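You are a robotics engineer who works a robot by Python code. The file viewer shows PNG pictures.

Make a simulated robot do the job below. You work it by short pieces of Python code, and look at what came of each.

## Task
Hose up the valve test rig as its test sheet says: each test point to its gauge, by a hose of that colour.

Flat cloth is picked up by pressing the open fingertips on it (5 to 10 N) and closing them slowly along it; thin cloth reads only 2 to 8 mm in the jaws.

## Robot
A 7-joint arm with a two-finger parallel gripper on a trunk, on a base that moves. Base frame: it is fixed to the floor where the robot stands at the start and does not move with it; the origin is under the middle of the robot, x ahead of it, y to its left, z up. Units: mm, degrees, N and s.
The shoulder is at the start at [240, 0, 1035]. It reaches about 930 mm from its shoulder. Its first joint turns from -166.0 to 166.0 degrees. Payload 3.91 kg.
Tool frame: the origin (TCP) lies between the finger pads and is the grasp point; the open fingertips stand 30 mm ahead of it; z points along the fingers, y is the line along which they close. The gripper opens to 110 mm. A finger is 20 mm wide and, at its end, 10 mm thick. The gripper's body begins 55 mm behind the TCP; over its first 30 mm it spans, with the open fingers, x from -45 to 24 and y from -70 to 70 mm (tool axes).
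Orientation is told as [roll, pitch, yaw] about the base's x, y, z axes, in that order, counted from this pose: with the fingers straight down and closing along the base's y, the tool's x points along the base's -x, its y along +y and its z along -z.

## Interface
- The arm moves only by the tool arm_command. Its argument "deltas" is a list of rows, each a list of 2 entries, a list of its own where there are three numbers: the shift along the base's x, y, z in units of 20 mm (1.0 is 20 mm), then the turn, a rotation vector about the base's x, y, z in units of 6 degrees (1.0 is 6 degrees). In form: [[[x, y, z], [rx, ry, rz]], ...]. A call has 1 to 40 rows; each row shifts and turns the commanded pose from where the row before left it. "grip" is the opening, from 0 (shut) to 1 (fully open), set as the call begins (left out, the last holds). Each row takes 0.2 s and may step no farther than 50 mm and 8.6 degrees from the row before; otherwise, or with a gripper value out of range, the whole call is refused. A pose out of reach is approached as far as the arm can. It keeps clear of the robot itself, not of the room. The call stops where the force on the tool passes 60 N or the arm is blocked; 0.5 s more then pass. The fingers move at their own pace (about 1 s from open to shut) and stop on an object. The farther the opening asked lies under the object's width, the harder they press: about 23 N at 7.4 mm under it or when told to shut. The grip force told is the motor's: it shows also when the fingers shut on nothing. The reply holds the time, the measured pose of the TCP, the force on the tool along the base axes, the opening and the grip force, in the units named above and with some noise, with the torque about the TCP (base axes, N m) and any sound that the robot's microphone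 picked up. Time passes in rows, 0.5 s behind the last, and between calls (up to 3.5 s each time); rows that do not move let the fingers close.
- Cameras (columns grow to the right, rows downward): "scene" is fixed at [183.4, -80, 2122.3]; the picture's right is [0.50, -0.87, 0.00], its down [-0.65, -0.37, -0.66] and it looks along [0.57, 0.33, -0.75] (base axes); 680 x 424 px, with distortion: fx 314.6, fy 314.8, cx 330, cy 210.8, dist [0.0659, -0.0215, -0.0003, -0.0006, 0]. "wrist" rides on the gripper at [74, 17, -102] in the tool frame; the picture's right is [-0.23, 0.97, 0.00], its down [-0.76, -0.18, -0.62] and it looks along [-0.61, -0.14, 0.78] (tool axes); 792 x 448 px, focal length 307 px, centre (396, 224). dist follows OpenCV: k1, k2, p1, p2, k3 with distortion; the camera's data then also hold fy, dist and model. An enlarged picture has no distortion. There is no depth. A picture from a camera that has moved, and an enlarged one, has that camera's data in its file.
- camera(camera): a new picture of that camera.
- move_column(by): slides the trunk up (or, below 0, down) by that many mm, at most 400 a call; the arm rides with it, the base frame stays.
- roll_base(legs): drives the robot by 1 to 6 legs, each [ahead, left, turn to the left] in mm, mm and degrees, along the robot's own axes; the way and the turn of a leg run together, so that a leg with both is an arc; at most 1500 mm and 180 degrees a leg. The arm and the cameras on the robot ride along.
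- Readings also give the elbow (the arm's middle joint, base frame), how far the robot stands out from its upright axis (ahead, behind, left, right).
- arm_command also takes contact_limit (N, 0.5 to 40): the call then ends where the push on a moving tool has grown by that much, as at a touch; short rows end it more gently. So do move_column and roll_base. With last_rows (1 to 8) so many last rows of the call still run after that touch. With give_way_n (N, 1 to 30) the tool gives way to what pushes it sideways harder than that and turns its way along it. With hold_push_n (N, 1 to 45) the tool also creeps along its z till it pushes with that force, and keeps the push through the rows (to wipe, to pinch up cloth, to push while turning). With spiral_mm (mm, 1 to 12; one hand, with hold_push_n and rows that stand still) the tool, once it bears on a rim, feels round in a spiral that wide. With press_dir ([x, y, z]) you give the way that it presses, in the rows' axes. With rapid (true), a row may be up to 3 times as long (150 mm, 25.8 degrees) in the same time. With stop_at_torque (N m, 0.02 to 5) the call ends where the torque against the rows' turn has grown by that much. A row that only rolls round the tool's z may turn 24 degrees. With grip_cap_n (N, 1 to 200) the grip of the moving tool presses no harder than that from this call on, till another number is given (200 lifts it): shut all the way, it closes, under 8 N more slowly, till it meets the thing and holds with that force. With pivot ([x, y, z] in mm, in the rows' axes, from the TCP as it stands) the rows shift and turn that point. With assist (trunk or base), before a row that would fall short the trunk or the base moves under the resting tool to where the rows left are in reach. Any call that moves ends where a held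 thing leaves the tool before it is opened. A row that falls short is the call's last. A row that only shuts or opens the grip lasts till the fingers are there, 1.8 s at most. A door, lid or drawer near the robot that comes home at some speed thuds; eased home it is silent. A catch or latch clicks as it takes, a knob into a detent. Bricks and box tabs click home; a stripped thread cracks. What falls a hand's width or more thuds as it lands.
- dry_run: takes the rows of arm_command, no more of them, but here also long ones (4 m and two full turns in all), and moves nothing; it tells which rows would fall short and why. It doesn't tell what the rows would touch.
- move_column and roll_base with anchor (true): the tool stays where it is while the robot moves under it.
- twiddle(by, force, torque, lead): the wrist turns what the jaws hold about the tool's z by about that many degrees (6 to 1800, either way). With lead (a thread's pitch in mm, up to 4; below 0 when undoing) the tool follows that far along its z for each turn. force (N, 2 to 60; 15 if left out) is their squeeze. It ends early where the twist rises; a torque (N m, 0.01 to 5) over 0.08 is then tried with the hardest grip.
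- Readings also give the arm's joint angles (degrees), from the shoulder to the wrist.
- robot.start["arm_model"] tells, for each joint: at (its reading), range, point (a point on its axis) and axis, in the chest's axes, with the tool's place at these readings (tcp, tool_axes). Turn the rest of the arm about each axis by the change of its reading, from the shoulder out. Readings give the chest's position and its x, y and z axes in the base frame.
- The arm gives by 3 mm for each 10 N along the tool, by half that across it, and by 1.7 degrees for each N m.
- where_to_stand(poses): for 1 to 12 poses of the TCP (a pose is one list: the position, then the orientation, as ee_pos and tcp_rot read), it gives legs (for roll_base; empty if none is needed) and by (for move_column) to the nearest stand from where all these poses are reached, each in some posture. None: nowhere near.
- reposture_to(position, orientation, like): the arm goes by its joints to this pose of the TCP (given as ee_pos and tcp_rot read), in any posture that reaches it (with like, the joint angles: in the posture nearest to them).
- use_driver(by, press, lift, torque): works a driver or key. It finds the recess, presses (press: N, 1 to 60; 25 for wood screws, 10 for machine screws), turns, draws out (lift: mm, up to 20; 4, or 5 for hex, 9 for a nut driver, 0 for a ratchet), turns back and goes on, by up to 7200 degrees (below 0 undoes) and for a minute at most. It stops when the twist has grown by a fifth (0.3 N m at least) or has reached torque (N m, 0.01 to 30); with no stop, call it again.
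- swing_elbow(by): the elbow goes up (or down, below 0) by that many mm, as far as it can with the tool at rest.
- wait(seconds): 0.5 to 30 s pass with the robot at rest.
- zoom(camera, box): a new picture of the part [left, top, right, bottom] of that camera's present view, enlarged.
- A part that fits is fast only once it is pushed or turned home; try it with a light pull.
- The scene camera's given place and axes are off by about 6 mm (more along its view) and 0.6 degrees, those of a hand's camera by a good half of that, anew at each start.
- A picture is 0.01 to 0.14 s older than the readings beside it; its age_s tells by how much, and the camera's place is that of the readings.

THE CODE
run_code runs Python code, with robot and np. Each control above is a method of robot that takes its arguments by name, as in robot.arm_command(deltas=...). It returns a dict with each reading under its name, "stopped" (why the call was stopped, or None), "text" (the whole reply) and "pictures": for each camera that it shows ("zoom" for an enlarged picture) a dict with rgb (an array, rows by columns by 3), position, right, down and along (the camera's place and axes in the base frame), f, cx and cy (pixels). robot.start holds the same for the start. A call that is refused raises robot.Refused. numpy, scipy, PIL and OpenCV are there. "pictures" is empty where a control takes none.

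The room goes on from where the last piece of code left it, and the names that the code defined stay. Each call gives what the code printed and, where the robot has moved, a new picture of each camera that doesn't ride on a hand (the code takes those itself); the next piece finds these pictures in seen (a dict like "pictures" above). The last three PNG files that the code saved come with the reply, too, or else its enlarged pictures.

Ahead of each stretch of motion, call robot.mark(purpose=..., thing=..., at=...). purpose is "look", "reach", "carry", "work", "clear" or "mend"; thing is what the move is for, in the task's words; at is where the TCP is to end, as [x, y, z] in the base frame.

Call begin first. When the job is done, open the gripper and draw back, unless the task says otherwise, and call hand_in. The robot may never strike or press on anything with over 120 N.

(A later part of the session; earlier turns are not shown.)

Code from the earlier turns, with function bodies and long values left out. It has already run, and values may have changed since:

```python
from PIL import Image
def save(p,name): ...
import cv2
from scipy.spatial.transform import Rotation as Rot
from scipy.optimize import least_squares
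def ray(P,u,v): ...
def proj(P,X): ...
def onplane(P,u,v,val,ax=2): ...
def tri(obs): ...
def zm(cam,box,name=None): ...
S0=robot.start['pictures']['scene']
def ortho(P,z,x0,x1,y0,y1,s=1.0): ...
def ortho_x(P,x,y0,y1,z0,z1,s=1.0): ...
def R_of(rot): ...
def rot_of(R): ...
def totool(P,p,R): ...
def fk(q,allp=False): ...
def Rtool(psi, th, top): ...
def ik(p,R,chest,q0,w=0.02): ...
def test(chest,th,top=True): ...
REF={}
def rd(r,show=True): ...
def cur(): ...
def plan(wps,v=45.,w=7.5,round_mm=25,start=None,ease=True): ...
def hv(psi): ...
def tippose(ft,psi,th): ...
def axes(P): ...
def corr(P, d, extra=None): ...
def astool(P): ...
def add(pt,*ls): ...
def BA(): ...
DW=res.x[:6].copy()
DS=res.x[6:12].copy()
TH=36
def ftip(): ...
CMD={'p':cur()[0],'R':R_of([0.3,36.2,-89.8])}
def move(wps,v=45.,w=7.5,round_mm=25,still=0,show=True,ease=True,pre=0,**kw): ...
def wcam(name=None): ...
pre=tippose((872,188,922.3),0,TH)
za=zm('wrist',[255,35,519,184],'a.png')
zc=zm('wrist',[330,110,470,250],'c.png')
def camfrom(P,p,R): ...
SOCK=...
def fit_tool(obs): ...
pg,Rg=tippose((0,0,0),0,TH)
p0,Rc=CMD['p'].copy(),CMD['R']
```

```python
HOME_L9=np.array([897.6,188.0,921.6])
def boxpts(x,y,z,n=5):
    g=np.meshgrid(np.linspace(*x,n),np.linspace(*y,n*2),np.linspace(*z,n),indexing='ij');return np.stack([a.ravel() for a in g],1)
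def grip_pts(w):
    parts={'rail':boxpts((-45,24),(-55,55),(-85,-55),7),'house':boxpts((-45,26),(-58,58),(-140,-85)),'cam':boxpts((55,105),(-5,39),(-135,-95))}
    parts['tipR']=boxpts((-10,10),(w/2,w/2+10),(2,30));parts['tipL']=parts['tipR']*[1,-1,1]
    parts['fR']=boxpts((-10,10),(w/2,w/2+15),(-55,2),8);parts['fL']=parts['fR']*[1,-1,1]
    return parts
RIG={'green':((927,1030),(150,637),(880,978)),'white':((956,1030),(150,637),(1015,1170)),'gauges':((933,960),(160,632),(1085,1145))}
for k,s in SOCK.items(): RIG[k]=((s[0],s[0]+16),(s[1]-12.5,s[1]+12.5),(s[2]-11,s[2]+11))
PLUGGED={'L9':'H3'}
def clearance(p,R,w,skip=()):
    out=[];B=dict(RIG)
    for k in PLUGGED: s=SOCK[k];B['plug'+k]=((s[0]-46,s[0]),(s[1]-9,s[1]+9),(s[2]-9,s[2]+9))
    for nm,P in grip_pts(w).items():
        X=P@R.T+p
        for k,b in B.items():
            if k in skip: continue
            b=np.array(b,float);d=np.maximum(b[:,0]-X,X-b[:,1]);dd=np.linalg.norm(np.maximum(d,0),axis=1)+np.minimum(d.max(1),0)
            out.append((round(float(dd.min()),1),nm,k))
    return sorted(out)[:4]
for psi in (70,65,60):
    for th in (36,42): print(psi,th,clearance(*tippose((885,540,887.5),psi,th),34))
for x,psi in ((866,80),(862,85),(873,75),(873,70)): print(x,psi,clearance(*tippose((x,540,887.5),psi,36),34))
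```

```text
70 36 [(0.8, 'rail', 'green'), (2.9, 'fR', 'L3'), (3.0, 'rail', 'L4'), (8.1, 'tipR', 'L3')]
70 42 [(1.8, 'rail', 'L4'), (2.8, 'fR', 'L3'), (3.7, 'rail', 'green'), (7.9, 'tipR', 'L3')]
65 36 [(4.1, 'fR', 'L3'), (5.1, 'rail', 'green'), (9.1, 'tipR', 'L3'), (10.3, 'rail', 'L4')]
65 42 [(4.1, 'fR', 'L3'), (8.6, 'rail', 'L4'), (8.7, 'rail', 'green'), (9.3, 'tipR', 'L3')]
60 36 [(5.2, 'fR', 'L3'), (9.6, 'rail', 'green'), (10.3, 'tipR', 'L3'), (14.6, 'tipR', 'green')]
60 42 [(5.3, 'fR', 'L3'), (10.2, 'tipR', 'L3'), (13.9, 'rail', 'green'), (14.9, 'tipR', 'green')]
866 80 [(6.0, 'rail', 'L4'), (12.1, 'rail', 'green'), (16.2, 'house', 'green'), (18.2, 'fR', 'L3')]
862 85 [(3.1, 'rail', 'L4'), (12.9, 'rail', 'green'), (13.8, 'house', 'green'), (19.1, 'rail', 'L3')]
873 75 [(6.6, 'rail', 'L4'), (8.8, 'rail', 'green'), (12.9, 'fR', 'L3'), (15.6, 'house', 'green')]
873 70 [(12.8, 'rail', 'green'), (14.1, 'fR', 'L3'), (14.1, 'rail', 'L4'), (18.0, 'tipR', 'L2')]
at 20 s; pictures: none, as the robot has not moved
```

```python
def back(pose,d): return pose[0]-d*pose[1][:,2],pose[1]
def pathclear(wps,w,skip=(),**kw):
    rows=plan(wps,start=(CMD['p'],CMD['R']),**kw);p=CMD['p'].copy();R=CMD['R'];o=[]
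    for row in rows:
        p=p+np.array(row[0])*20;R=Rot.from_rotvec(np.radians(np.array(row[1])*6)).as_matrix()@R
        o.append(clearance(p,R,w,skip)[0])
    return len(rows),min(o),o.index(min(o))
GO=34/110
g=tippose((885,540,887.5),62,TH)
here=(CMD['p'].copy(),CMD['R'])
wps=[back(here,65),tippose((850,360,975),30,TH),back(g,85),back(g,55)]
print(pathclear(wps,34,skip=('plugL9',),v=40,round_mm=20))
robot.mark(purpose='clear',thing='yellow hose plug in LS',at=[float(v) for v in back(here,65)[0]])
r=move([],still=1,grip=GO)
robot.mark(purpose='reach',thing='blue hose, first plug',at=[float(v) for v in g[0]])
r=move(wps,v=40,round_mm=20,still=1)
W=wcam('a.png'); z=zm('wrist',[270,60,534,260],'b.png'); zs=zm('scene',[255,205,455,355],'c.png')
```

```text
(13, (15.1, 'tipR', 'L3'), 12)
t 21.9 p [879.6, 187.4, 946.1] rot [0.3, 36.0, -179.8] F [0.7, 0.2, 0.4] M [0.01, 0.0, 0.04] w 33.6 g 0.2 stop None 
   q [48.4, 101.5, -105.3, 105.4, -118.2, 55.4, 70.6] elbow [531.7, -70.6, 1217.1]
   >> ['mean force: [-0.06, -0.1, -0.1]', "joints allow a turn about the tool's z of: [150.0, -250.0]"]
t 25.0 p [862.1, 495.9, 956.0] rot [0.2, 36.0, -117.9] F [-1.0, 0.5, -1.0] M [0.02, 0.04, 0.0] w 33.6 g 0.1 stop None 
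   q [19.9, 92.9, -97.6, 85.0, -88.8, 46.8, 3.7] elbow [622.4, 80.0, 1165.6]
   >> ["joints allow a turn about the tool's z of: [170.0, -170.0]"]
at 25 s; pictures: scene, a.png, b.png, c.png
```

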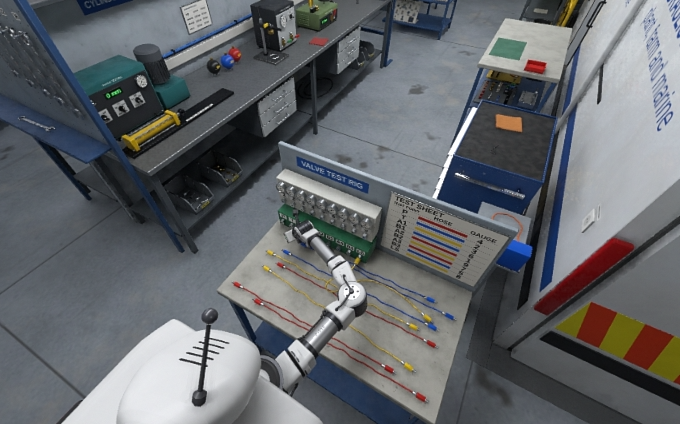

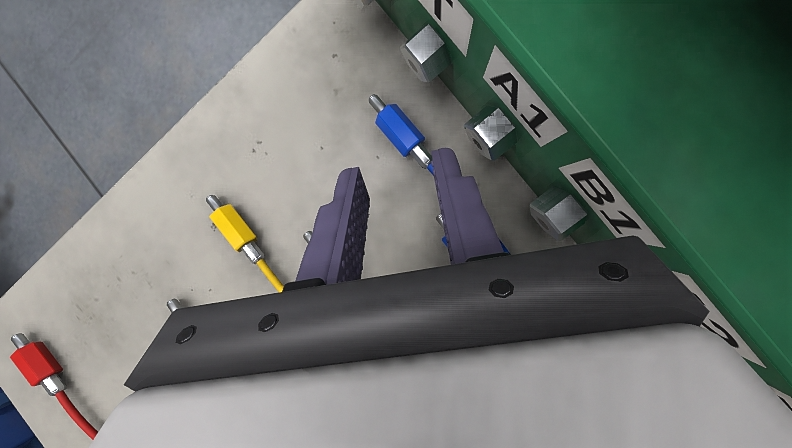

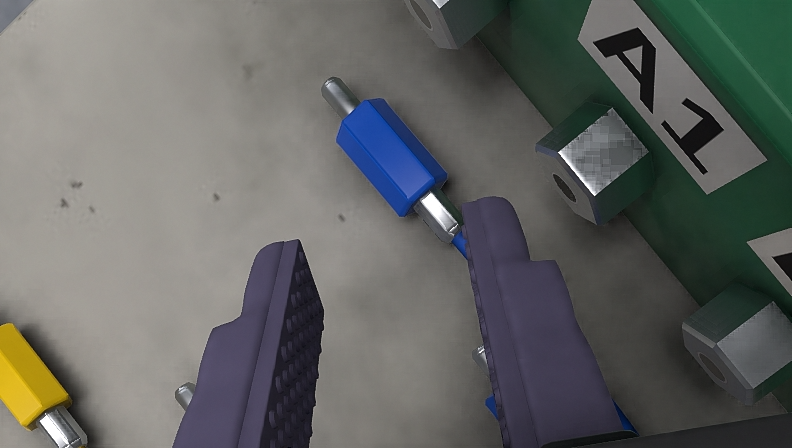

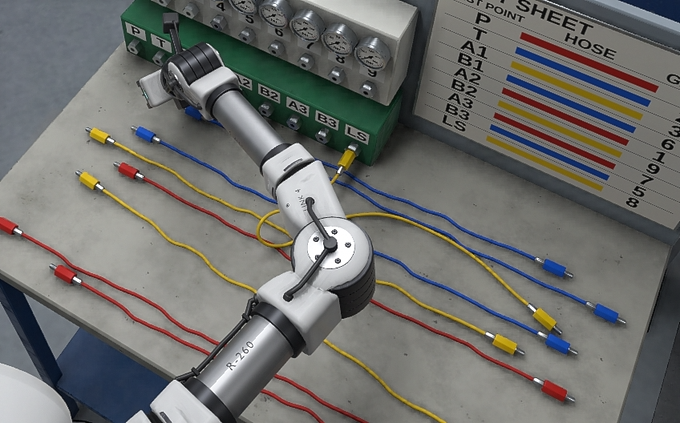

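```python
from scipy.spatial import ConvexHull
def cmask(rgb,col):
    a=cv2.GaussianBlur(rgb,(3,3),0).astype(float)+3;r,g,b=a[...,0],a[...,1],a[...,2]
    if col=='b': s=(b-np.maximum(r*1.0,g*0.75))/b-0.42
    if col=='y': s=(np.minimum(r,g*1.25)-b)/np.maximum(r,g)-0.45
    if col=='r': s=(r-np.maximum(g,b))/r-0.42
    return (s>0).astype(np.uint8)
PL=14.7;PRr=8.95
def plugverts(c,psi,pitch=0,roll=0,ch=0.5):
    R=Rot.from_euler('ZYX',[psi,-pitch,roll],degrees=True).as_matrix()
    an=np.radians(np.arange(6)*60);V=[]
    for x,r in((-PL,PRr-ch),(-PL+ch,PRr),(PL-ch,PRr),(PL,PRr-ch)):
        V+=[[x,r*np.cos(a),r*np.sin(a)] for a in an]
    return np.array(V)@R.T+c,R
def hulld(uv,pts):
    eq=ConvexHull(uv).equations;return (pts@eq[:,:2].T+eq[:,2]).max(1)
def fitplug(Q,col,c0,psi0,free=(0,1,3),prior=None,name=None,roll0=0,search=True):
    m=cmask(Q['rgb'],col);sc=Q['f']/np.linalg.norm(np.array(c0)-Q['position'])
    k=max(3,int(sc*7.5))|1
    mo=cv2.morphologyEx(m,cv2.MORPH_OPEN,cv2.getStructuringElement(cv2.MORPH_ELLIPSE,(k,k)))
    n,lab,stt,cen=cv2.connectedComponentsWithStats(mo)
    u0=proj(Q,c0)[0];i=1+np.argmin(np.linalg.norm(cen[1:]-u0,axis=1))
    near=cv2.dilate((lab==i).astype(np.uint8),np.ones((int(sc*5)|1,)*2,np.uint8))
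    cs=cv2.findContours(m,cv2.RETR_LIST,cv2.CHAIN_APPROX_NONE)[0];pts=np.vstack([c[:,0] for c in cs]);pts=pts[near[pts[:,1],pts[:,0]]>0].astype(float)
    c1=onplane(Q,*cen[i],c0[2]+3) if search else np.array(c0,float)
    x0=np.array([c1[0],c1[1],c0[2],psi0,0,roll0],float);free=list(free)
    pr=np.array(prior if prior is not None else [50,50,1,60,3,15],float)
    def full(y): x=x0.copy();x[free]=y;return x
    def f(y):
        x=full(y);V,_=plugverts(x[:3],*x[3:]);return np.r_[(hulld(proj(Q,V),pts)+0.5)/sc*5,((x-x0)/pr)[free]]
    y=x0[free]
    for fs in (6,2,0.7): y=least_squares(f,y,loss='cauchy',f_scale=fs).x
    x=full(y);V,R=plugverts(x[:3],*x[3:]);e=f(y)[:len(pts)]/5
    if name:
        im=Q['rgb'].copy();uv=proj(Q,V[6:18])
        for a in range(6):
            for (s,t) in((a,(a+1)%6),(6+a,6+(a+1)%6),(a,6+a)): cv2.line(im,tuple(np.round(uv[s]*8).astype(int).tolist()),tuple(np.round(uv[t]*8).astype(int).tolist()),(0,255,0),1,cv2.LINE_AA,3)
        t=proj(Q,[x[:3]+R[:,0]*28.4,x[:3]-R[:,0]*29.3])
        for tt in t: cv2.circle(im,tuple(np.round(tt).astype(int).tolist()),3,(255,0,255),1)
        Image.fromarray(im).save(name)
    return x,float(np.mean(np.abs(e)<0.3))
ZP=888.3
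def ccam(P): return camfrom(P,CMD['p'],CMD['R'])
with np.printoptions(precision=2):
    print(fitplug(ccam(z),'b',(886,540,ZP),90,name='a.png'))
    print(fitplug(corr(z,DW),'b',(886,540,ZP),90))
    print(fitplug(ccam(z),'b',(886,540,ZP),90,free=(0,1,2,3),prior=[50,50,10,60,3,15]))
    print('A1 hole',onplane(ccam(z),564,187,923.0),SOCK['L3'])
    print('in hand',fitplug(camfrom(REF['w4_c'],pg,Rg),'y',(0,0,1),0,free=(0,1,3,5),name='b.png',search=False))
    print('in hand',fitplug(camfrom(zc,pg,Rg),'y',(0,0,1),0,free=(0,1,2,3,4,5),name='c.png',search=False,prior=[5,5,3,5,5,15]))
    print('in hand',fitplug(camfrom(REF['w4_c'],pg,Rg),'y',(0,0,1),0,free=(0,1,2,3,4,5),search=False,prior=[5,5,3,5,5,15]))
    print('open',fitplug(camfrom(REF['w3_c'],pg,Rg),'y',(0,0,2),0,free=(0,1,2,3),search=False,prior=[5,5,10,5,5,15]))
```

```text
(array([887.01, 540.55, 888.3 ,  91.56,   0.  ,   0.  ]), 0.8252788104089219)
(array([887.77, 541.86, 888.3 ,  91.68,   0.  ,   0.  ]), 0.7992565055762082)
(array([887.14, 541.23, 886.28,  91.49,   0.  ,   0.  ]), 0.8029739776951673)
A1 hole [910.71 500.33 923.  ] [912.1 500.2 923.3]
in hand (array([ -0.71,   0.88,   1.  ,  -1.15,   0.  , -16.67]), 0.5485996705107083)
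in hand (array([  0.23,   0.69,   2.  ,  -2.18,  16.08, -21.54]), 0.5819793205317577)
in hand (array([ -0.65,   0.65,   3.54,  -1.87,   3.01, -18.94]), 0.6293245469522241)
open (array([-1.12,  0.14,  2.99,  0.32,  0.  ,  0.  ]), 0.9726858877086495)
at 25 s; pictures: a.png, b.png, c.png
```

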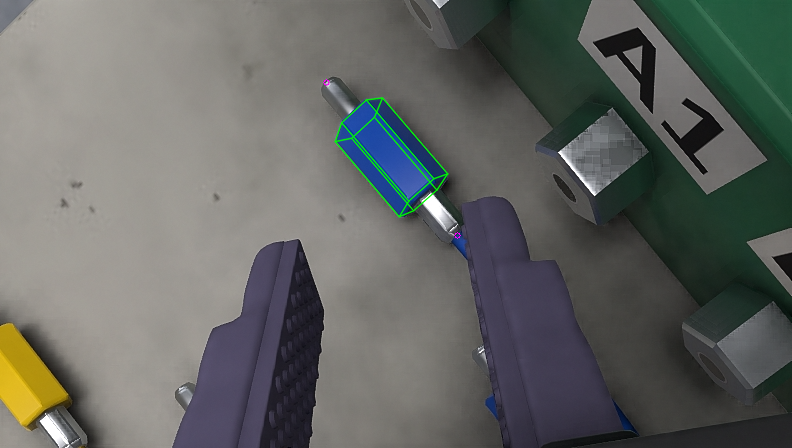

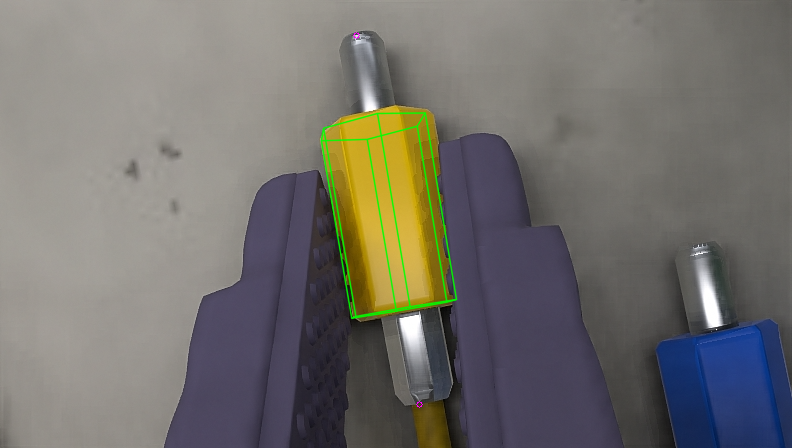

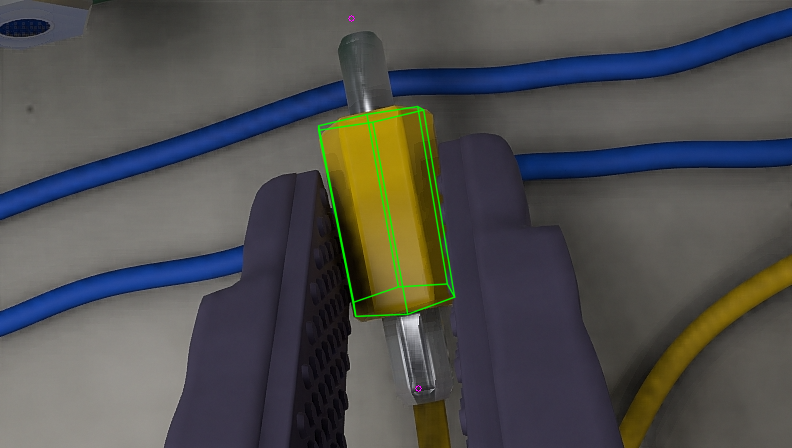

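```python
g=tippose((886.7,540.5,887.6),62,TH)
print(clearance(*g,34))
r=move([back(g,25)],v=20,ease=False)
r=move([g],v=5,ease=False,contact_limit=4)
W=wcam('a.png')
if not r['stopped']:
    robot.mark(purpose='reach',thing='blue hose, first plug, drawn out from the block',at=[float(v) for v in tippose((865,540.5,887.6),82,TH)[0]])
    wps=[tippose((865,540.5,887.6),82,TH)]
    print(pathclear(wps,34,v=8,w=5))
    r=move(wps,v=8,w=5)
W=wcam(); z=zm('wrist',[270,80,534,260],'b.png')
with np.printoptions(precision=2): print(fitplug(ccam(z),'b',(870,540,ZP),85,name='c.png'))
```

```text
[(3.5, 'fR', 'L3'), (6.1, 'rail', 'green'), (8.5, 'tipR', 'L3'), (12.7, 'tipR', 'green')]
t 25.8 p [871.3, 511.9, 932.0] rot [0.2, 36.0, -117.8] F [-0.3, 0.3, -0.3] M [-0.01, -0.01, -0.01] w 33.6 g 0.0 stop None 
   q [16.6, 90.6, -98.8, 80.5, -89.6, 45.5, 2.4] elbow [626.2, 103.4, 1147.2]
   >> ["joints allow a turn about the tool's z of: [170.0, -170.0]"]
t 27.3 p [879.1, 524.8, 911.5] rot [0.2, 35.8, -117.8] F [0.1, -0.1, -0.7] M [0.01, 0.0, 0.0] w 33.6 g 0.0 stop None 
   q [13.8, 88.6, -99.6, 76.5, -90.1, 44.4, 1.2] elbow [628.4, 120.3, 1137.9]
   >> ["joints allow a turn about the tool's z of: [170.0, -170.0]"]
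Traceback (most recent call last):
  File "code29", line 10, in <module>
    print(pathclear(wps,34,v=8,w=5))
          ~~~~~~~~~^^^^^^^^^^^^^^^^
TypeError: pathclear() got multiple values for argument 'w'
at 27 s; pictures: scene, a.png
```

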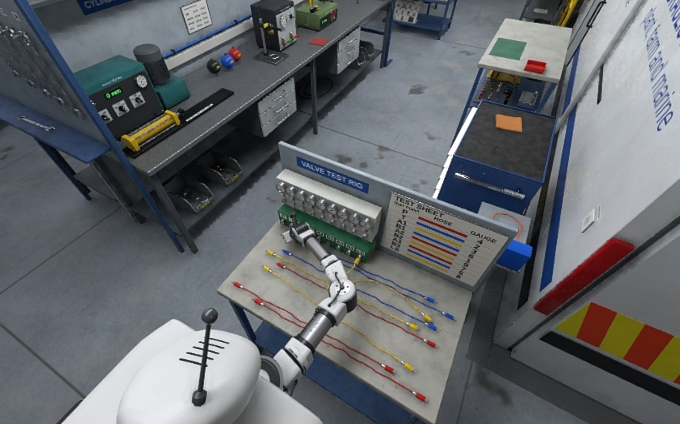

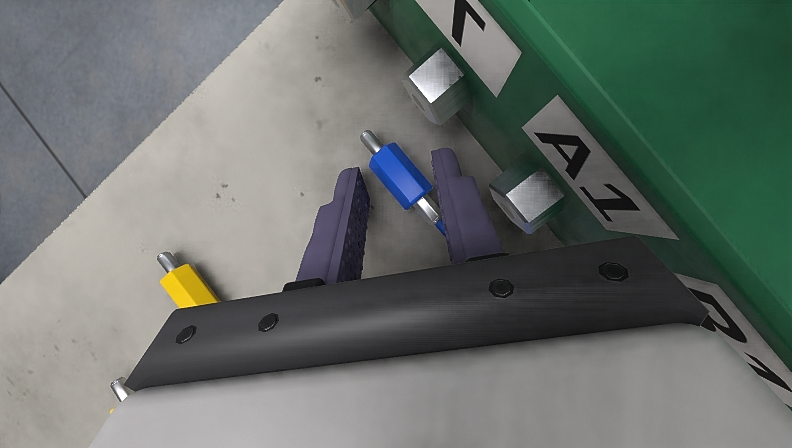

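```python
def pathclear(wps,width,skip=(),**kw):
    rows=plan(wps,start=(CMD['p'],CMD['R']),**kw);p=CMD['p'].copy();R=CMD['R'];o=[]
    for row in rows:
        p=p+np.array(row[0])*20;R=Rot.from_rotvec(np.radians(np.array(row[1])*6)).as_matrix()@R
        o.append(clearance(p,R,width,skip)[0])
    return len(rows),min(o),o.index(min(o))
wps=[tippose((865,540.5,887.6),82,TH)]
pc=pathclear(wps,34,v=8,w=5);print(pc)
assert pc[1][0]>3
r=move(wps,v=8,w=5)
W=wcam('a.png'); z=zm('wrist',[270,80,534,260],'b.png')
with np.printoptions(precision=2): print(fitplug(ccam(z),'b',(870,540,ZP),85,name='c.png'))
```

```text
(6, (4.3, 'rail', 'L4'), 5)
t 28.9 p [862.7, 522.1, 910.5] rot [0.2, 36.1, -98.0] F [-0.6, 0.1, 0.4] M [0.01, 0.01, 0.01] w 33.6 g 0.1 stop None 
   q [14.3, 83.7, -93.1, 72.0, -77.7, 52.6, -30.4] elbow [623.2, 119.7, 1110.7]
   >> ["joints allow a turn about the tool's z of: [240.0, -140.0]"]
(array([867.81, 538.4 , 888.3 , 105.35,   0.  ,   0.  ]), 0.9226932668329177)
at 29 s; pictures: scene, a.png, b.png, c.png
```

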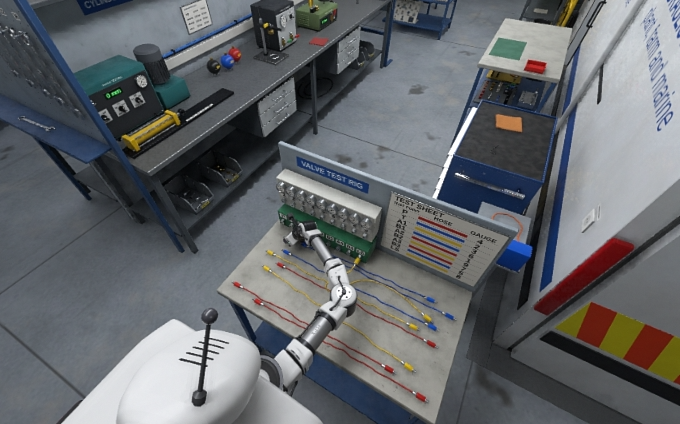

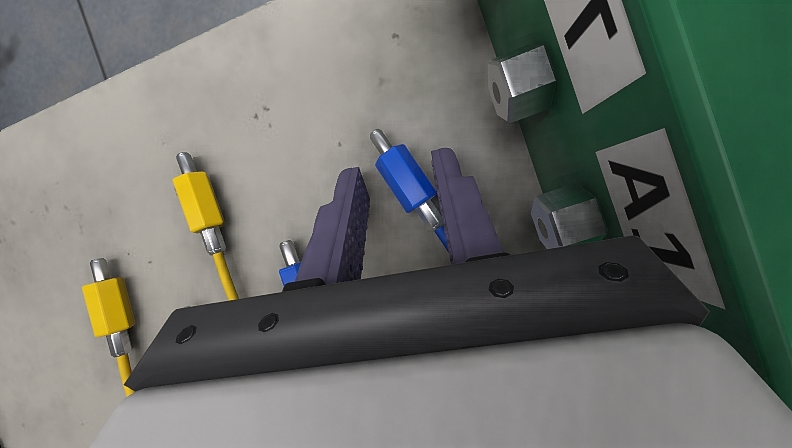

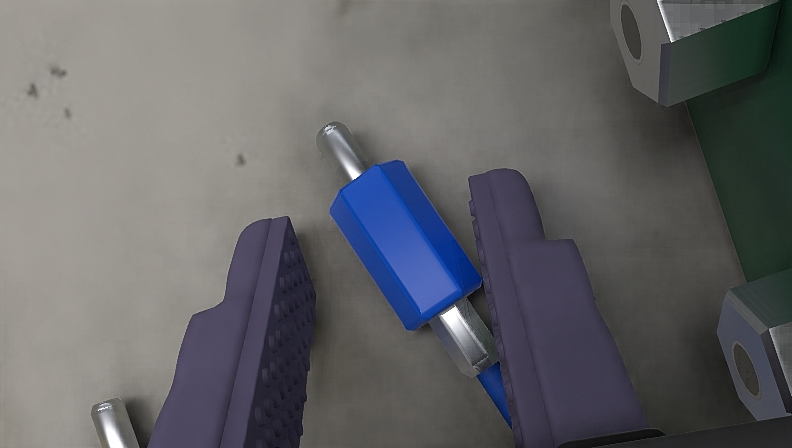

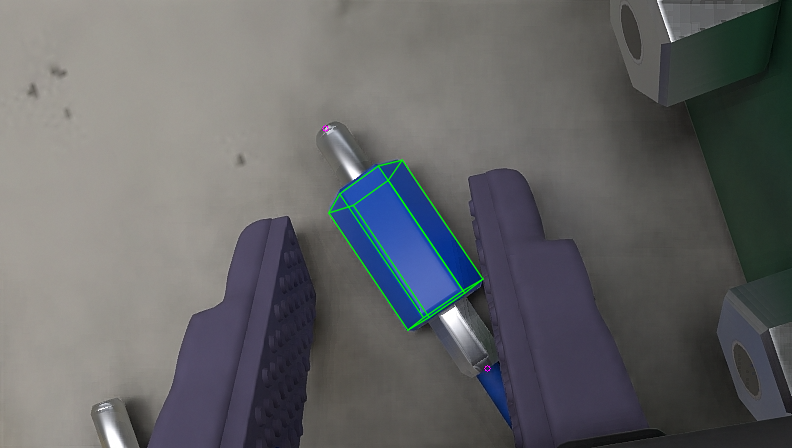

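```python
for x,psi,th in ((866,90,30),(866,91,28),(865,92,28)): print(x,psi,th,clearance(*tippose((x,539,886.6),psi,th),34))
th1=29
wps=[tippose((866,539,886.5),91,th1)]
pc=pathclear(wps,34,v=8,w=5);print(pc)
assert pc[1][0]>2
r=move(wps,v=8,w=5)
r=move([],still=2,grip=0)
W=wcam('a.png'); z=zm('wrist',[330,110,470,250],'b.png')
```

```text
866 90 30 [(3.0, 'house', 'green'), (3.4, 'rail', 'L4'), (6.0, 'rail', 'green'), (14.1, 'fR', 'L3')]
866 91 28 [(1.4, 'house', 'green'), (4.4, 'rail', 'green'), (6.2, 'rail', 'L4'), (13.5, 'fR', 'L3')]
865 92 28 [(0.8, 'house', 'green'), (3.8, 'rail', 'green'), (6.2, 'rail', 'L4'), (13.9, 'fR', 'L3')]
(4, (0.5, 'rail', 'L4'), 1)
Traceback (most recent call last):
  File "code31", line 6, in <module>
    assert pc[1][0]>2
           ^^^^^^^^^^
AssertionError
at 29 s; pictures: none, as the robot has not moved
```

```python
th1=30
wps=[tippose((863.5,540,886.9),84,31),tippose((864,539,886.6),89,th1)]
pc=pathclear(wps,34,v=8,w=5,round_mm=3);print(pc)
assert pc[1][0]>3
r=move(wps,v=8,w=5,round_mm=3)
r=move([],still=2,grip=0)
W=wcam('a.png'); z=zm('wrist',[330,110,470,250],'b.png')
```

```text
(4, (2.5, 'rail', 'L4'), 1)
Traceback (most recent call last):
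  File "code32", line 5, in <module>
    assert pc[1][0]>3
           ^^^^^^^^^^
AssertionError
at 29 s; pictures: none, as the robot has not moved
```

```python
wps=[tippose((863.5,540,886.9),82,30.5),tippose((864,539,886.6),89,th1)]
pc=pathclear(wps,34,v=8,w=5,round_mm=2);print(pc)
assert pc[1][0]>3
r=move(wps,v=8,w=5,round_mm=2)
r=move([],still=2,grip=0)
W=wcam('a.png'); z=zm('wrist',[330,110,470,250],'b.png')
```

```text
(5, (3.3, 'rail', 'L4'), 3)
t 30.3 p [863.8, 523.7, 911.1] rot [-0.3, 29.9, -91.2] F [-0.8, 0.1, -0.4] M [0.02, -0.01, -0.02] w 33.6 g 0.1 stop None 
   q [9.6, 85.2, -92.8, 64.7, -74.7, 61.2, -39.0] elbow [630.3, 144.9, 1119.5]
   >> ["joints allow a turn about the tool's z of: [220.0, -130.0]"]
t 31.2 p [863.4, 522.7, 911.8] rot [-0.2, 30.0, -91.2] F [0.9, 0.1, 1.2] M [0.01, 0.08, 0.0] w 16.4 g 22.9 stop None 
   q [9.7, 85.2, -92.7, 64.8, -74.6, 61.3, -39.0] elbow [630.3, 144.9, 1119.5]
   >> ['mean force: [0.13, 0.23, 0.58]', "joints allow a turn about the tool's z of: [220.0, -130.0]"]
at 31 s; pictures: scene, a.png, b.png
```

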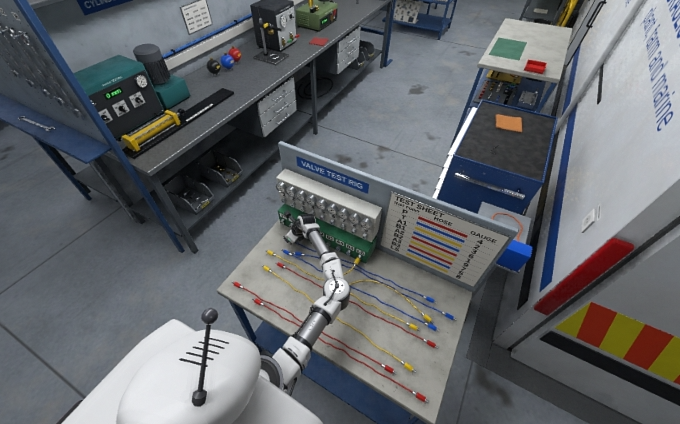

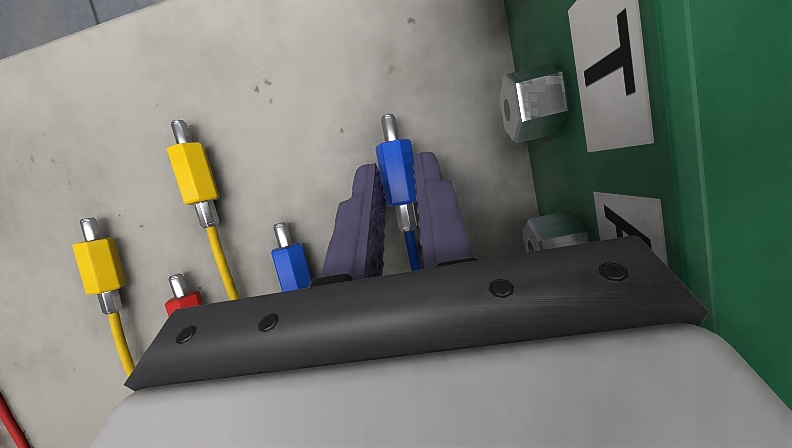

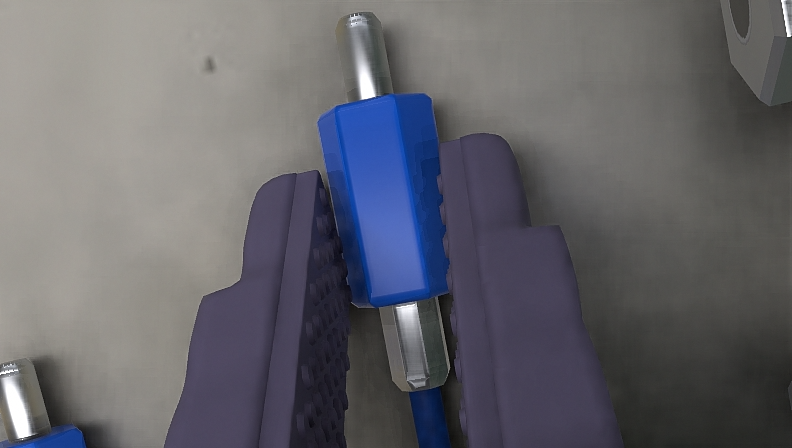

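```python
def inhand(col,th,dz,name=None,z=None):
    z=z if z is not None else zm('wrist',[325,100,475,250])
    Q=camfrom(z,*tippose((0,0,0),0,th))
    m=cmask(Q['rgb'],col);sc=Q['f']/150
    mo=cv2.morphologyEx(m,cv2.MORPH_OPEN,cv2.getStructuringElement(cv2.MORPH_ELLIPSE,(int(sc*7.5)|1,)*2))
    n,lab,stt,cen=cv2.connectedComponentsWithStats(mo);i=1+np.argmin(np.linalg.norm(cen[1:]-proj(Q,(0,0,dz))[0],axis=1))
    near=cv2.dilate((lab==i).astype(np.uint8),np.ones((int(sc*4)|1,)*2,np.uint8))
    pts=np.vstack([c[:,0] for c in cv2.findContours(m,cv2.RETR_LIST,cv2.CHAIN_APPROX_NONE)[0]]);pts=pts[near[pts[:,1],pts[:,0]]>0].astype(float)
    X=np.array([onplane(Q,*p,dz+3) for p in pts]);a0=onplane(Q,*cen[i],dz+3)[0]
    keep=(X[:,0]>9)|((X[:,0]<a0-13)&(np.abs(X[:,1])<7.5));pts=pts[keep]
    best=None
    for r0 in(-20,0,20):
        def f(y):
            V,_=plugverts(np.array([y[0],y[1],dz]),y[2],0,y[3]);return np.r_[(hulld(proj(Q,V),pts)+0.5)/sc*5,y[1]/0.3,y[2]/0.3,y[3]/8]
        y=[a0,0,0,r0]
        for fs in(3,0.7): rr=least_squares(f,y,loss='cauchy',f_scale=fs);y=rr.x
        if best is None or rr.cost<best.cost: best=rr
    y=best.x;V,R=plugverts(np.array([y[0],y[1],dz]),y[2],0,y[3])
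    im=Q['rgb'].copy();uv=proj(Q,V[6:18])
    for a in range(6):
        if V[6+a,2]>dz-3:
            for (s,t) in((a,(a+1)%6),(6+a,6+(a+1)%6),(a,6+a)): cv2.line(im,tuple(np.round(uv[s]*8).astype(int).tolist()),tuple(np.round(uv[t]*8).astype(int).tolist()),(0,255,0),1,cv2.LINE_AA,3)
    c=np.array([y[0],y[1],dz])
    for tt in proj(Q,[c+R[:,0]*28.6,c-R[:,0]*29.3]): cv2.circle(im,tuple(np.round(tt).astype(int).tolist()),3,(255,0,255),1)
    if name: Image.fromarray(im).save(name)
    return c,dict(yaw=round(y[2],1),roll=round(y[3],1),ok=round(float(np.mean(np.abs(best.fun[:len(pts)])<1.5)),2)),im
def sock_edges():
    E=[];an=np.linspace(0,2*np.pi,25)
    cir=np.stack([0*an,4.25*np.cos(an),4.25*np.sin(an)],1);E+=[(cir[i],cir[i+1],'h') for i in range(24)]
    hx=lambda x,r,k:np.array([x,r*np.cos(k*np.pi/3),r*np.sin(k*np.pi/3)])
    def seg(a,b,t,n=10): return [(a+(b-a)*i/n,a+(b-a)*(i+1)/n,t) for i in range(n)]
    for k in(1,2): E+=seg(hx(1,12.4,k),hx(15,12.4,k),'t')
    E+=seg(hx(15.4,12.4,1),hx(15.4,12.4,2),'t')+seg(hx(0.6,12.4,1),hx(0.6,12.4,2),'t')
    return E
SE=sock_edges();SA=np.array([e[0] for e in SE]);SB=np.array([e[1] for e in SE]);SH=np.array([e[2]=='h' for e in SE])
from scipy.ndimage import map_coordinates
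def findsock(Q,s0,hole=True,rng=4,im=None):
    g=cv2.GaussianBlur(np.log(Q['rgb'].astype(np.float32)+15),(0,0),1.2).mean(2);gy,gx=np.gradient(g)
    sel=np.ones(len(SE),bool) if hole else ~SH
    def score(s):
        a=proj(Q,SA[sel]+s);b=proj(Q,SB[sel]+s);m=(a+b)/2;t=b-a;t/=np.linalg.norm(t,axis=1)[:,None]
        v=np.abs(-t[:,1]*map_coordinates(gx,m.T[::-1],order=1)+t[:,0]*map_coordinates(gy,m.T[::-1],order=1));return np.sqrt(v).mean()
    s=np.array(s0,float)
    for R_,d in((rng,0.25),(0.3,0.05)):
        c=[(score(s+[dx,dy,0]),dx,dy) for dx in np.arange(-R_,R_+1e-6,d) for dy in np.arange(-R_,R_+1e-6,d)];b=max(c);s=s+[b[1],b[2],0]
    if im is not None:
        for a,b_ in zip(proj(Q,SA[sel]+s),proj(Q,SB[sel]+s)): cv2.line(im,tuple(np.round(a*8).astype(int).tolist()),tuple(np.round(b_*8).astype(int).tolist()),(0,255,0),1,cv2.LINE_AA,3)
    return s,round(b[0],3)
with np.printoptions(precision=2):
    c,info,_=inhand('y',36,1.0,z=REF['w5_c']);print('LS ref',c,info)
    HAND,info,_=inhand('b',th1,ZP-886.6,'a.png');print(HAND,info)
    Q=camfrom(za,*pre);im=za['rgb'].copy()
    for k in('L9','L8'): print(k,findsock(Q,SOCK[k]+[0,0,0.0],im=im),findsock(Q,SOCK[k],hole=False),SOCK[k])
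    Image.fromarray(im).save('b.png')
```

```text
LS ref [-0.49 -0.14  1.  ] {'yaw': np.float64(1.2), 'roll': np.float64(-0.4), 'ok': 0.74}
[ 1.84 -0.2   1.7 ] {'yaw': np.float64(-0.5), 'roll': np.float64(-4.9), 'ok': 0.71}
L9 (array([913.  , 188.45, 923.3 ]), np.float64(0.363)) (array([913.6 , 188.45, 923.3 ]), np.float64(0.327)) [913.6 188.2 923.3]
L8 (array([912.8 , 240.65, 923.3 ]), np.float64(0.381)) (array([912.75, 240.65, 923.3 ]), np.float64(0.353)) [913.35 240.2  923.3 ]
at 31 s; pictures: a.png, b.png
```

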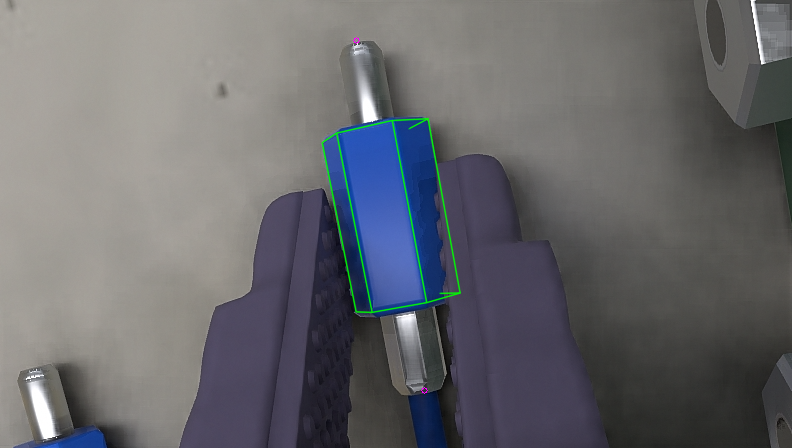

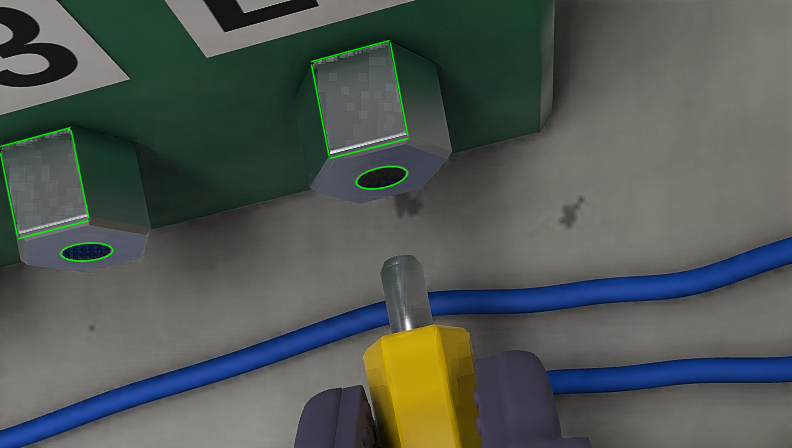

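```python
HOFF={'L':np.array([-15.9,-0.5,-0.7]),'U':np.array([-15.9,-0.5,-0.7])}
def homepose(s,k,hand,th): return tippose(s+HOFF[k[0]]-hand,0,th)
def shift(pose,d): return pose[0]+np.array(d,float),pose[1]
def look_sock(k,col,th,dz,name='b.png'):
    c,info,im1=inhand(col,th,dz)
    z=zm('wrist',[255,35,519,184]);im=z['rgb'].copy()
    s,sc=findsock(ccam(z),SOCK[k]+[-0.5,0.3,0],im=im)
    Image.fromarray(np.hstack([im,im1[:,200:600]])).save(name)
    with np.printoptions(precision=2): print('hand',c,info,'socket',s,sc,'vs model',s-SOCK[k],'meas-cmd',cur()[0]-CMD['p'])
    return s,c
k='L8';hp=homepose(SOCK[k]+[-0.5,0.3,0],k,HAND,th1)
robot.mark(purpose='carry',thing='blue hose to test point B3',at=[float(v) for v in hp[0]])
wps=[tippose((852,535,925),87,th1),tippose((835,500,985),75,th1),tippose((825,380,1010),40,th1),tippose((840,255,950),3,th1),shift(hp,(-24,0,0))]
print(pathclear(wps,17,v=36,round_mm=22))
r=move(wps,v=36,round_mm=22,still=1)
W=wcam('a.png');s,HAND=look_sock(k,'b',th1,ZP-886.6); zs=zm('scene',[255,205,455,355],'c.png')
```

```text
(16, (12.1, 'house', 'green'), 0)
t 34.8 p [856.6, 238.8, 947.4] rot [0.0, 29.9, -180.0] F [-0.1, -0.5, -0.3] M [-0.01, 0.0, -0.01] w 16.4 g 22.6 stop None 
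   q [42.6, 103.9, -105.2, 106.1, -110.3, 59.6, 72.6] elbow [553.9, -39.2, 1232.6]
   >> ["joints allow a turn about the tool's z of: [140.0, -250.0]"]
hand [ 1.78 -0.05  1.7 ] {'yaw': np.float64(-0.2), 'roll': np.float64(-6.1), 'ok': 0.73} socket [912.35 239.95 923.3 ] 0.302 vs model [-1.   -0.25  0.  ] meas-cmd [ 0.49 -1.4   0.52]
at 35 s; pictures: scene, a.png, b.png, c.png
```

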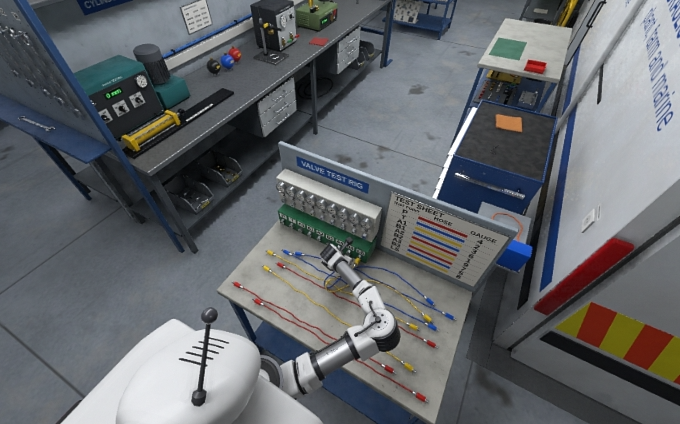

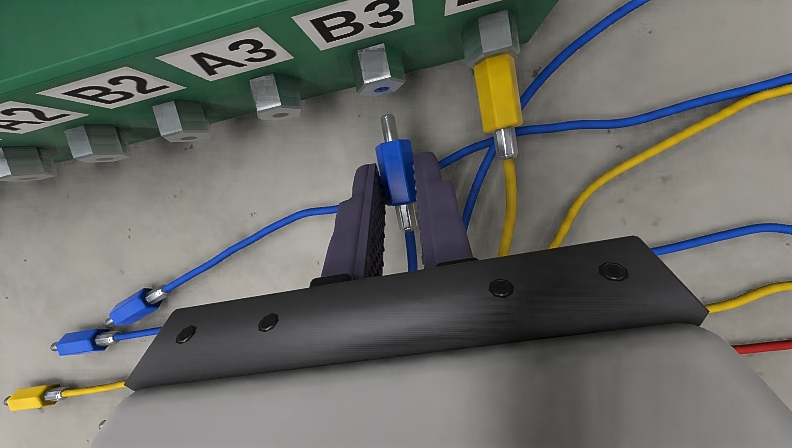

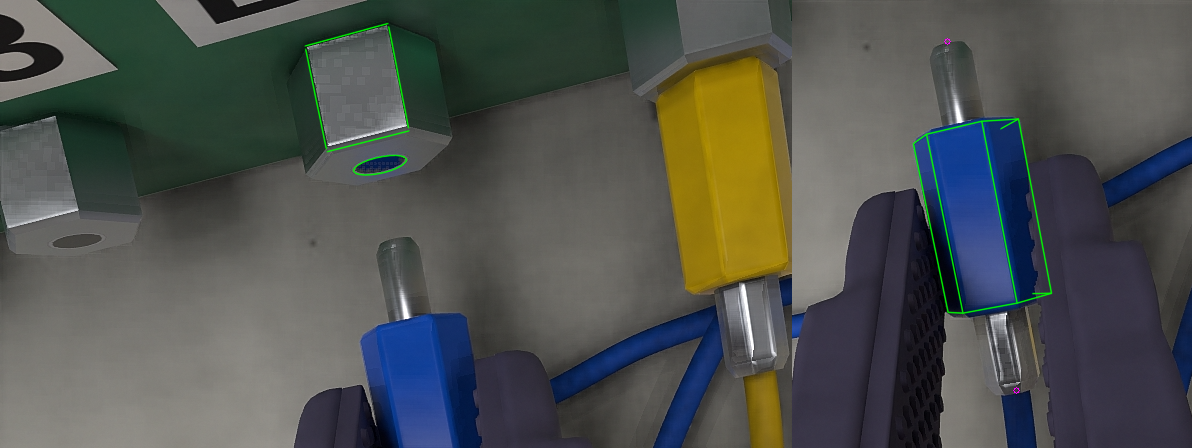

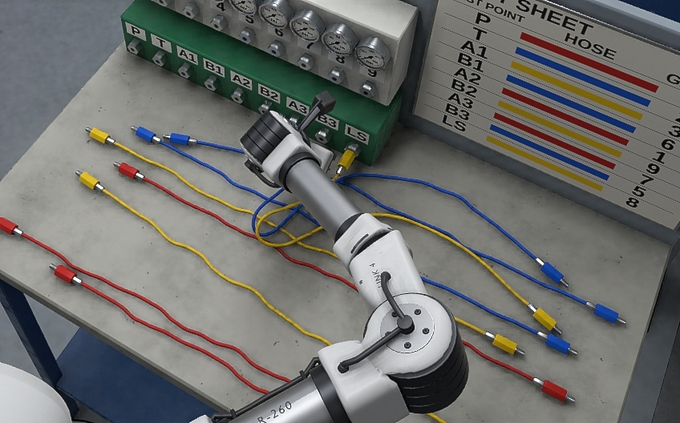

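```python
LOG={}
def push_in(k,s,hand,th,thing,dz=0.0):
    hp=shift(homepose(s,k,hand,th),(0,0,dz))
    robot.mark(purpose='work',thing=thing,at=[float(v) for v in hp[0]])
    r=move([shift(hp,(-17,0,0)),shift(hp,(3.2,0,0))],v=4,round_mm=0,ease=False,contact_limit=14)
    F=np.array(r['force']);d=CMD['p']-hp[0];print('   cmd-home',d,'meas-home',cur()[0]-hp[0])
    if 'snap' not in r['text']: print('NO SNAP');return False
    neutral=d[0]+F[0]/2.6
    robot.mark(purpose='work',thing=thing+', light pull to check',at=[float(v) for v in hp[0]])
    r=move([shift(hp,(neutral-1.7,0,0))],v=3,ease=False,still=2)
    LOG[k]=dict(s=s,hand=hand,th=th,neutral=neutral,F=r.get('mean force',r['force']),hp=hp)
    print('   neutral',round(neutral,1))
    return True
ok=push_in('L8',s,HAND,th1,'blue hose plug into test point B3')
z=zm('wrist',[270,60,534,240],'b.png')
```

```text
t 36.7 p [880.6, 241.1, 946.6] rot [0.0, 29.8, -179.6] F [-5.9, 0.3, -0.1] M [0.05, -0.06, 0.12] w 16.4 g 23.1 stop None 
   q [40.4, 102.8, -105.3, 100.5, -108.6, 58.9, 68.6] elbow [560.9, -33.0, 1224.0]
   >> ["joints allow a turn about the tool's z of: [140.0, -240.0]", 'heard: snap']
   cmd-home [3.2 0.  0. ] meas-home [ 0.9  1.6 -0.3]
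t 37.6 p [880.5, 241.1, 946.5] rot [0.0, 30.1, -179.7] F [4.3, 1.9, 0.1] M [0.04, -0.01, 0.12] w 16.4 g 23.2 stop None 
   q [40.6, 102.8, -105.3, 100.8, -108.9, 58.8, 68.8] elbow [561.5, -31.6, 1223.2]
   >> ['mean force: [4.28, 2.76, -0.33]', "joints allow a turn about the tool's z of: [140.0, -240.0]"]
   neutral 0.9
at 38 s; pictures: scene, b.png
```

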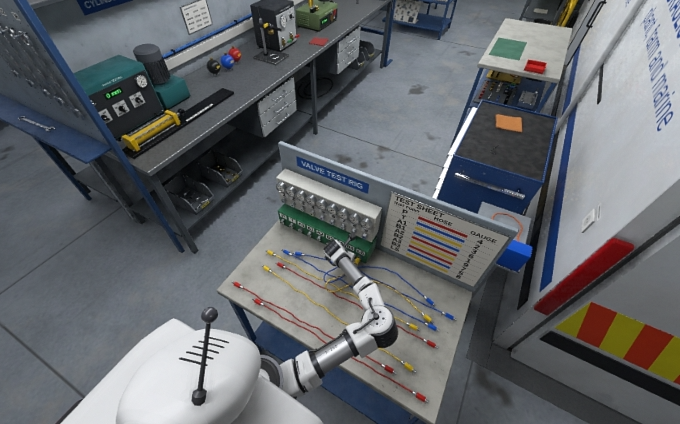

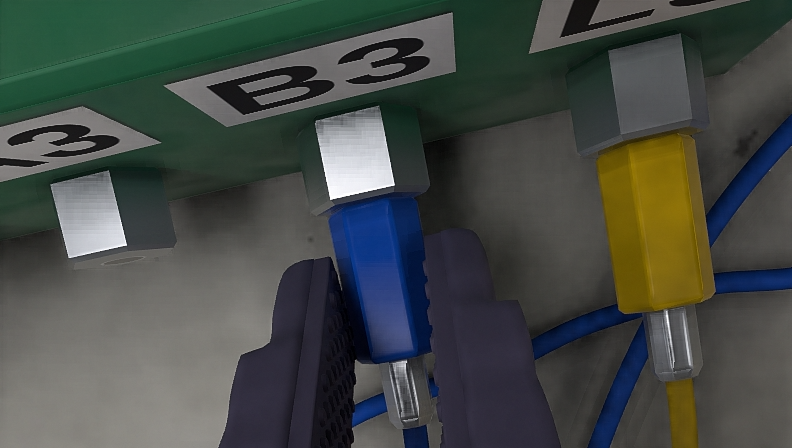

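```python
PLUGGED['L8']='H1'
HOFF['L']=np.array([-15.4,-0.1,-0.7]);HOFF['U']=HOFF['L'].copy()
def tablemap(name='a.png',box=(470,1040,-320,680),s=1.3,z=886):
    x0,x1,y0,y1=box;xs=np.arange(x1,x0,-1/s); ys=np.arange(y1,y0,-1/s)
    X,Y=np.meshgrid(xs,ys,indexing='ij');P3=np.stack([X.ravel(),Y.ravel(),np.full(X.size,z)],1)
    out=np.zeros((*X.shape,3),np.uint8);S=corr(S0,DS)
    uvs=proj(S,P3).reshape(*X.shape,2)
    for u in np.arange(np.floor(uvs[...,0].min()),uvs[...,0].max(),140):
        for v in np.arange(np.floor(uvs[...,1].min()),min(uvs[...,1].max(),423),85):
            sel=(uvs[...,0]>=u)&(uvs[...,0]<u+140)&(uvs[...,1]>=v)&(uvs[...,1]<v+85)
            if not sel.any(): continue
            Z=corr(zm('scene',[max(u-6,0),min(v-5,424-95),min(u+146,680),min(v+90,424)]),DS)
            uv=proj(Z,P3).reshape(*X.shape,2).astype(np.float32)
            out[sel]=cv2.remap(Z['rgb'],uv[...,0],uv[...,1],cv2.INTER_LINEAR)[sel]
    for x in range(int(np.ceil(x0/50)*50),x1,50):
        v=int((x1-x)*s);cv2.line(out,(0,v),(12,v),(255,255,255),1); cv2.putText(out,str(x),(14,v+4),0,0.4,(255,255,255),1)
    for y in range(int(np.ceil(y0/50)*50),y1,50):
        u=int((y1-y)*s);cv2.line(out,(u,0),(u,12),(255,255,255),1); cv2.putText(out,str(y),(u-12,25),0,0.4,(255,255,255),1)
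    for x in range(int(np.ceil(x0/100)*100),x1,100):
        for y in range(int(np.ceil(y0/100)*100),y1,100): cv2.drawMarker(out,(int((y1-y)*s),int((x1-x)*s)),(0,255,255),cv2.MARKER_CROSS,6,1)
    Image.fromarray(out).save(name)
tablemap()
W=wcam('b.png')
```

```text
at 38 s; pictures: a.png, b.png
```

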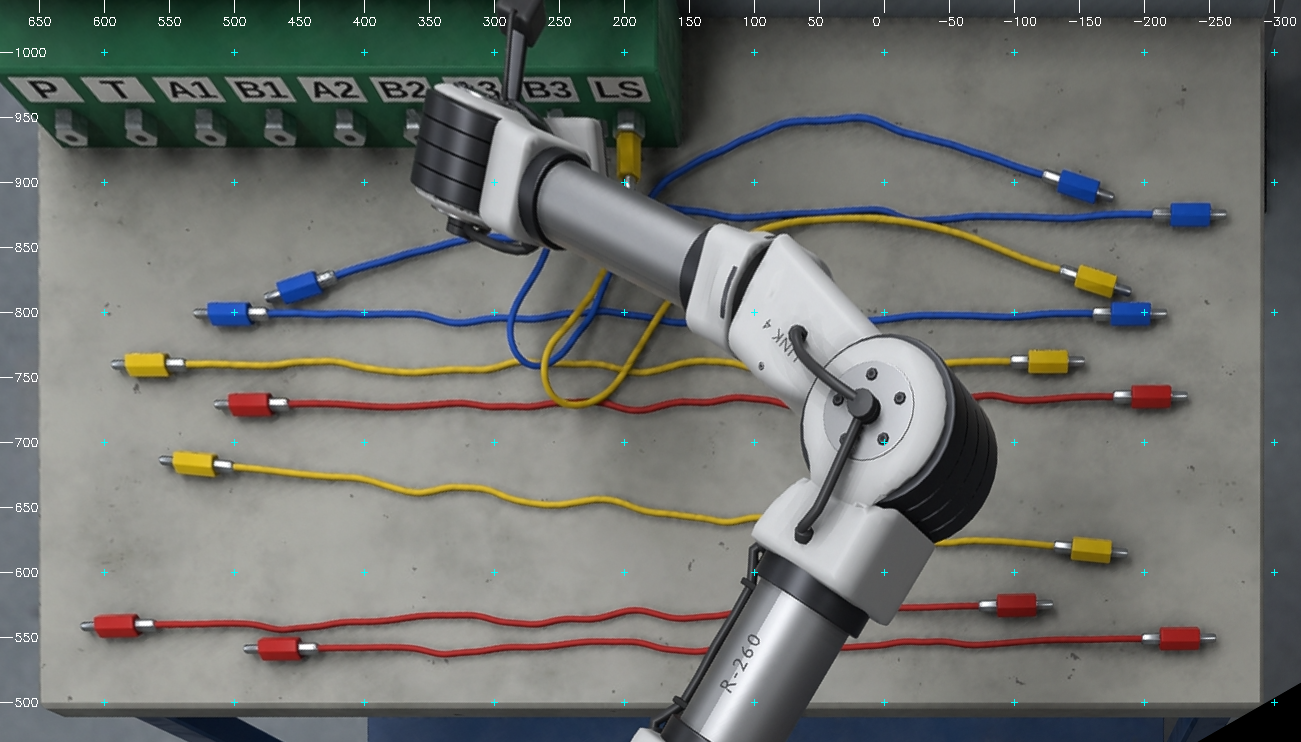

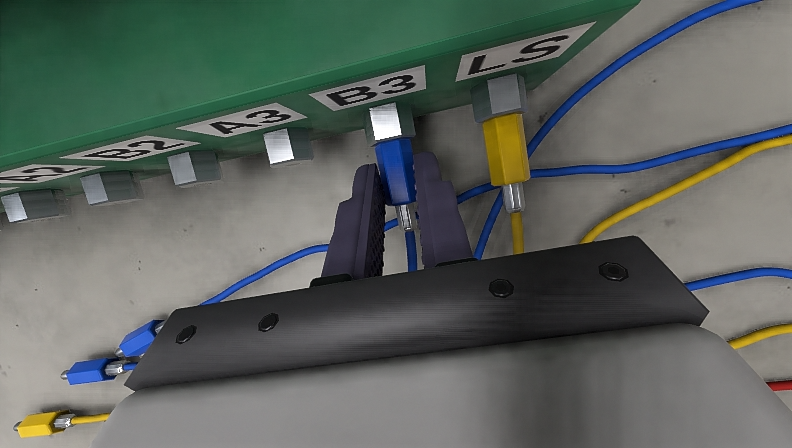

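```python
def zgrasp(th): return 880.3+1.2+10*np.sin(np.radians(th))
def release(thing):
    robot.mark(purpose='clear',thing=thing,at=[float(v) for v in back((CMD['p'],CMD['R']),60)[0]])
    return move([],still=1,grip=GO,show=False)
def goto_hover(c,psi,th,col,thing,via=None,skip=(),d=50,v=42,grip=None):
    g=tippose((c[0],c[1],zgrasp(th)),psi,th);here=(CMD['p'].copy(),CMD['R'])
    wps=[back(here,60)]+(via or [])+[shift(back(g,d),(0,0,25)),back(g,d)]
    pc=pathclear(wps,34,skip=skip,v=v,round_mm=20);print(pc);assert pc[1][0]>3
    dr=robot.dry_run(deltas=plan(wps,v=v,round_mm=20,start=here))['text']
    if 'every row is in reach' not in dr: print(dr);raise SystemError
    robot.mark(purpose='reach',thing=thing,at=[float(x) for x in g[0]])
    kw={} if grip is None else dict(grip=grip)
    move(wps,v=v,round_mm=20,still=1,**kw)
    return see_plug(col,c,psi)
def see_plug(col,c,psi):
    W=wcam('a.png');z=zm('wrist',[265,60,529,220])
    x,ok=fitplug(ccam(z),col,(c[0],c[1],ZP),psi,name='b.png')
    with np.printoptions(precision=2): print('plug',x,ok)
    return x
release('blue hose plug in B3')
th1=32
x=goto_hover((728,487),90,th1,'r','red hose, first plug',via=[tippose((780,340,975),40,th1)],skip=('plugL8',))
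```

```text
>> ['mean force: [0.74, 0.58, 0.25]', "joints allow a turn about the tool's z of: [140.0, -240.0]"]
(16, (15.3, 'tipR', 'plugL9'), 0)
t 42.5 p [728.1, 445.7, 954.5] rot [-0.2, 31.7, -89.9] F [-0.6, 0.8, -0.5] M [0.03, 0.01, -0.02] w 33.6 g 0.1 stop None 
   q [33.2, 92.1, -95.3, 106.5, -78.6, 54.2, -20.8] elbow [591.9, 4.0, 1164.4]
   >> ["joints allow a turn about the tool's z of: [220.0, -150.0]"]
plug [727.8  485.11 888.3   90.66   0.     0.  ] 0.8804878048780488
at 43 s; pictures: scene, a.png, b.png
```

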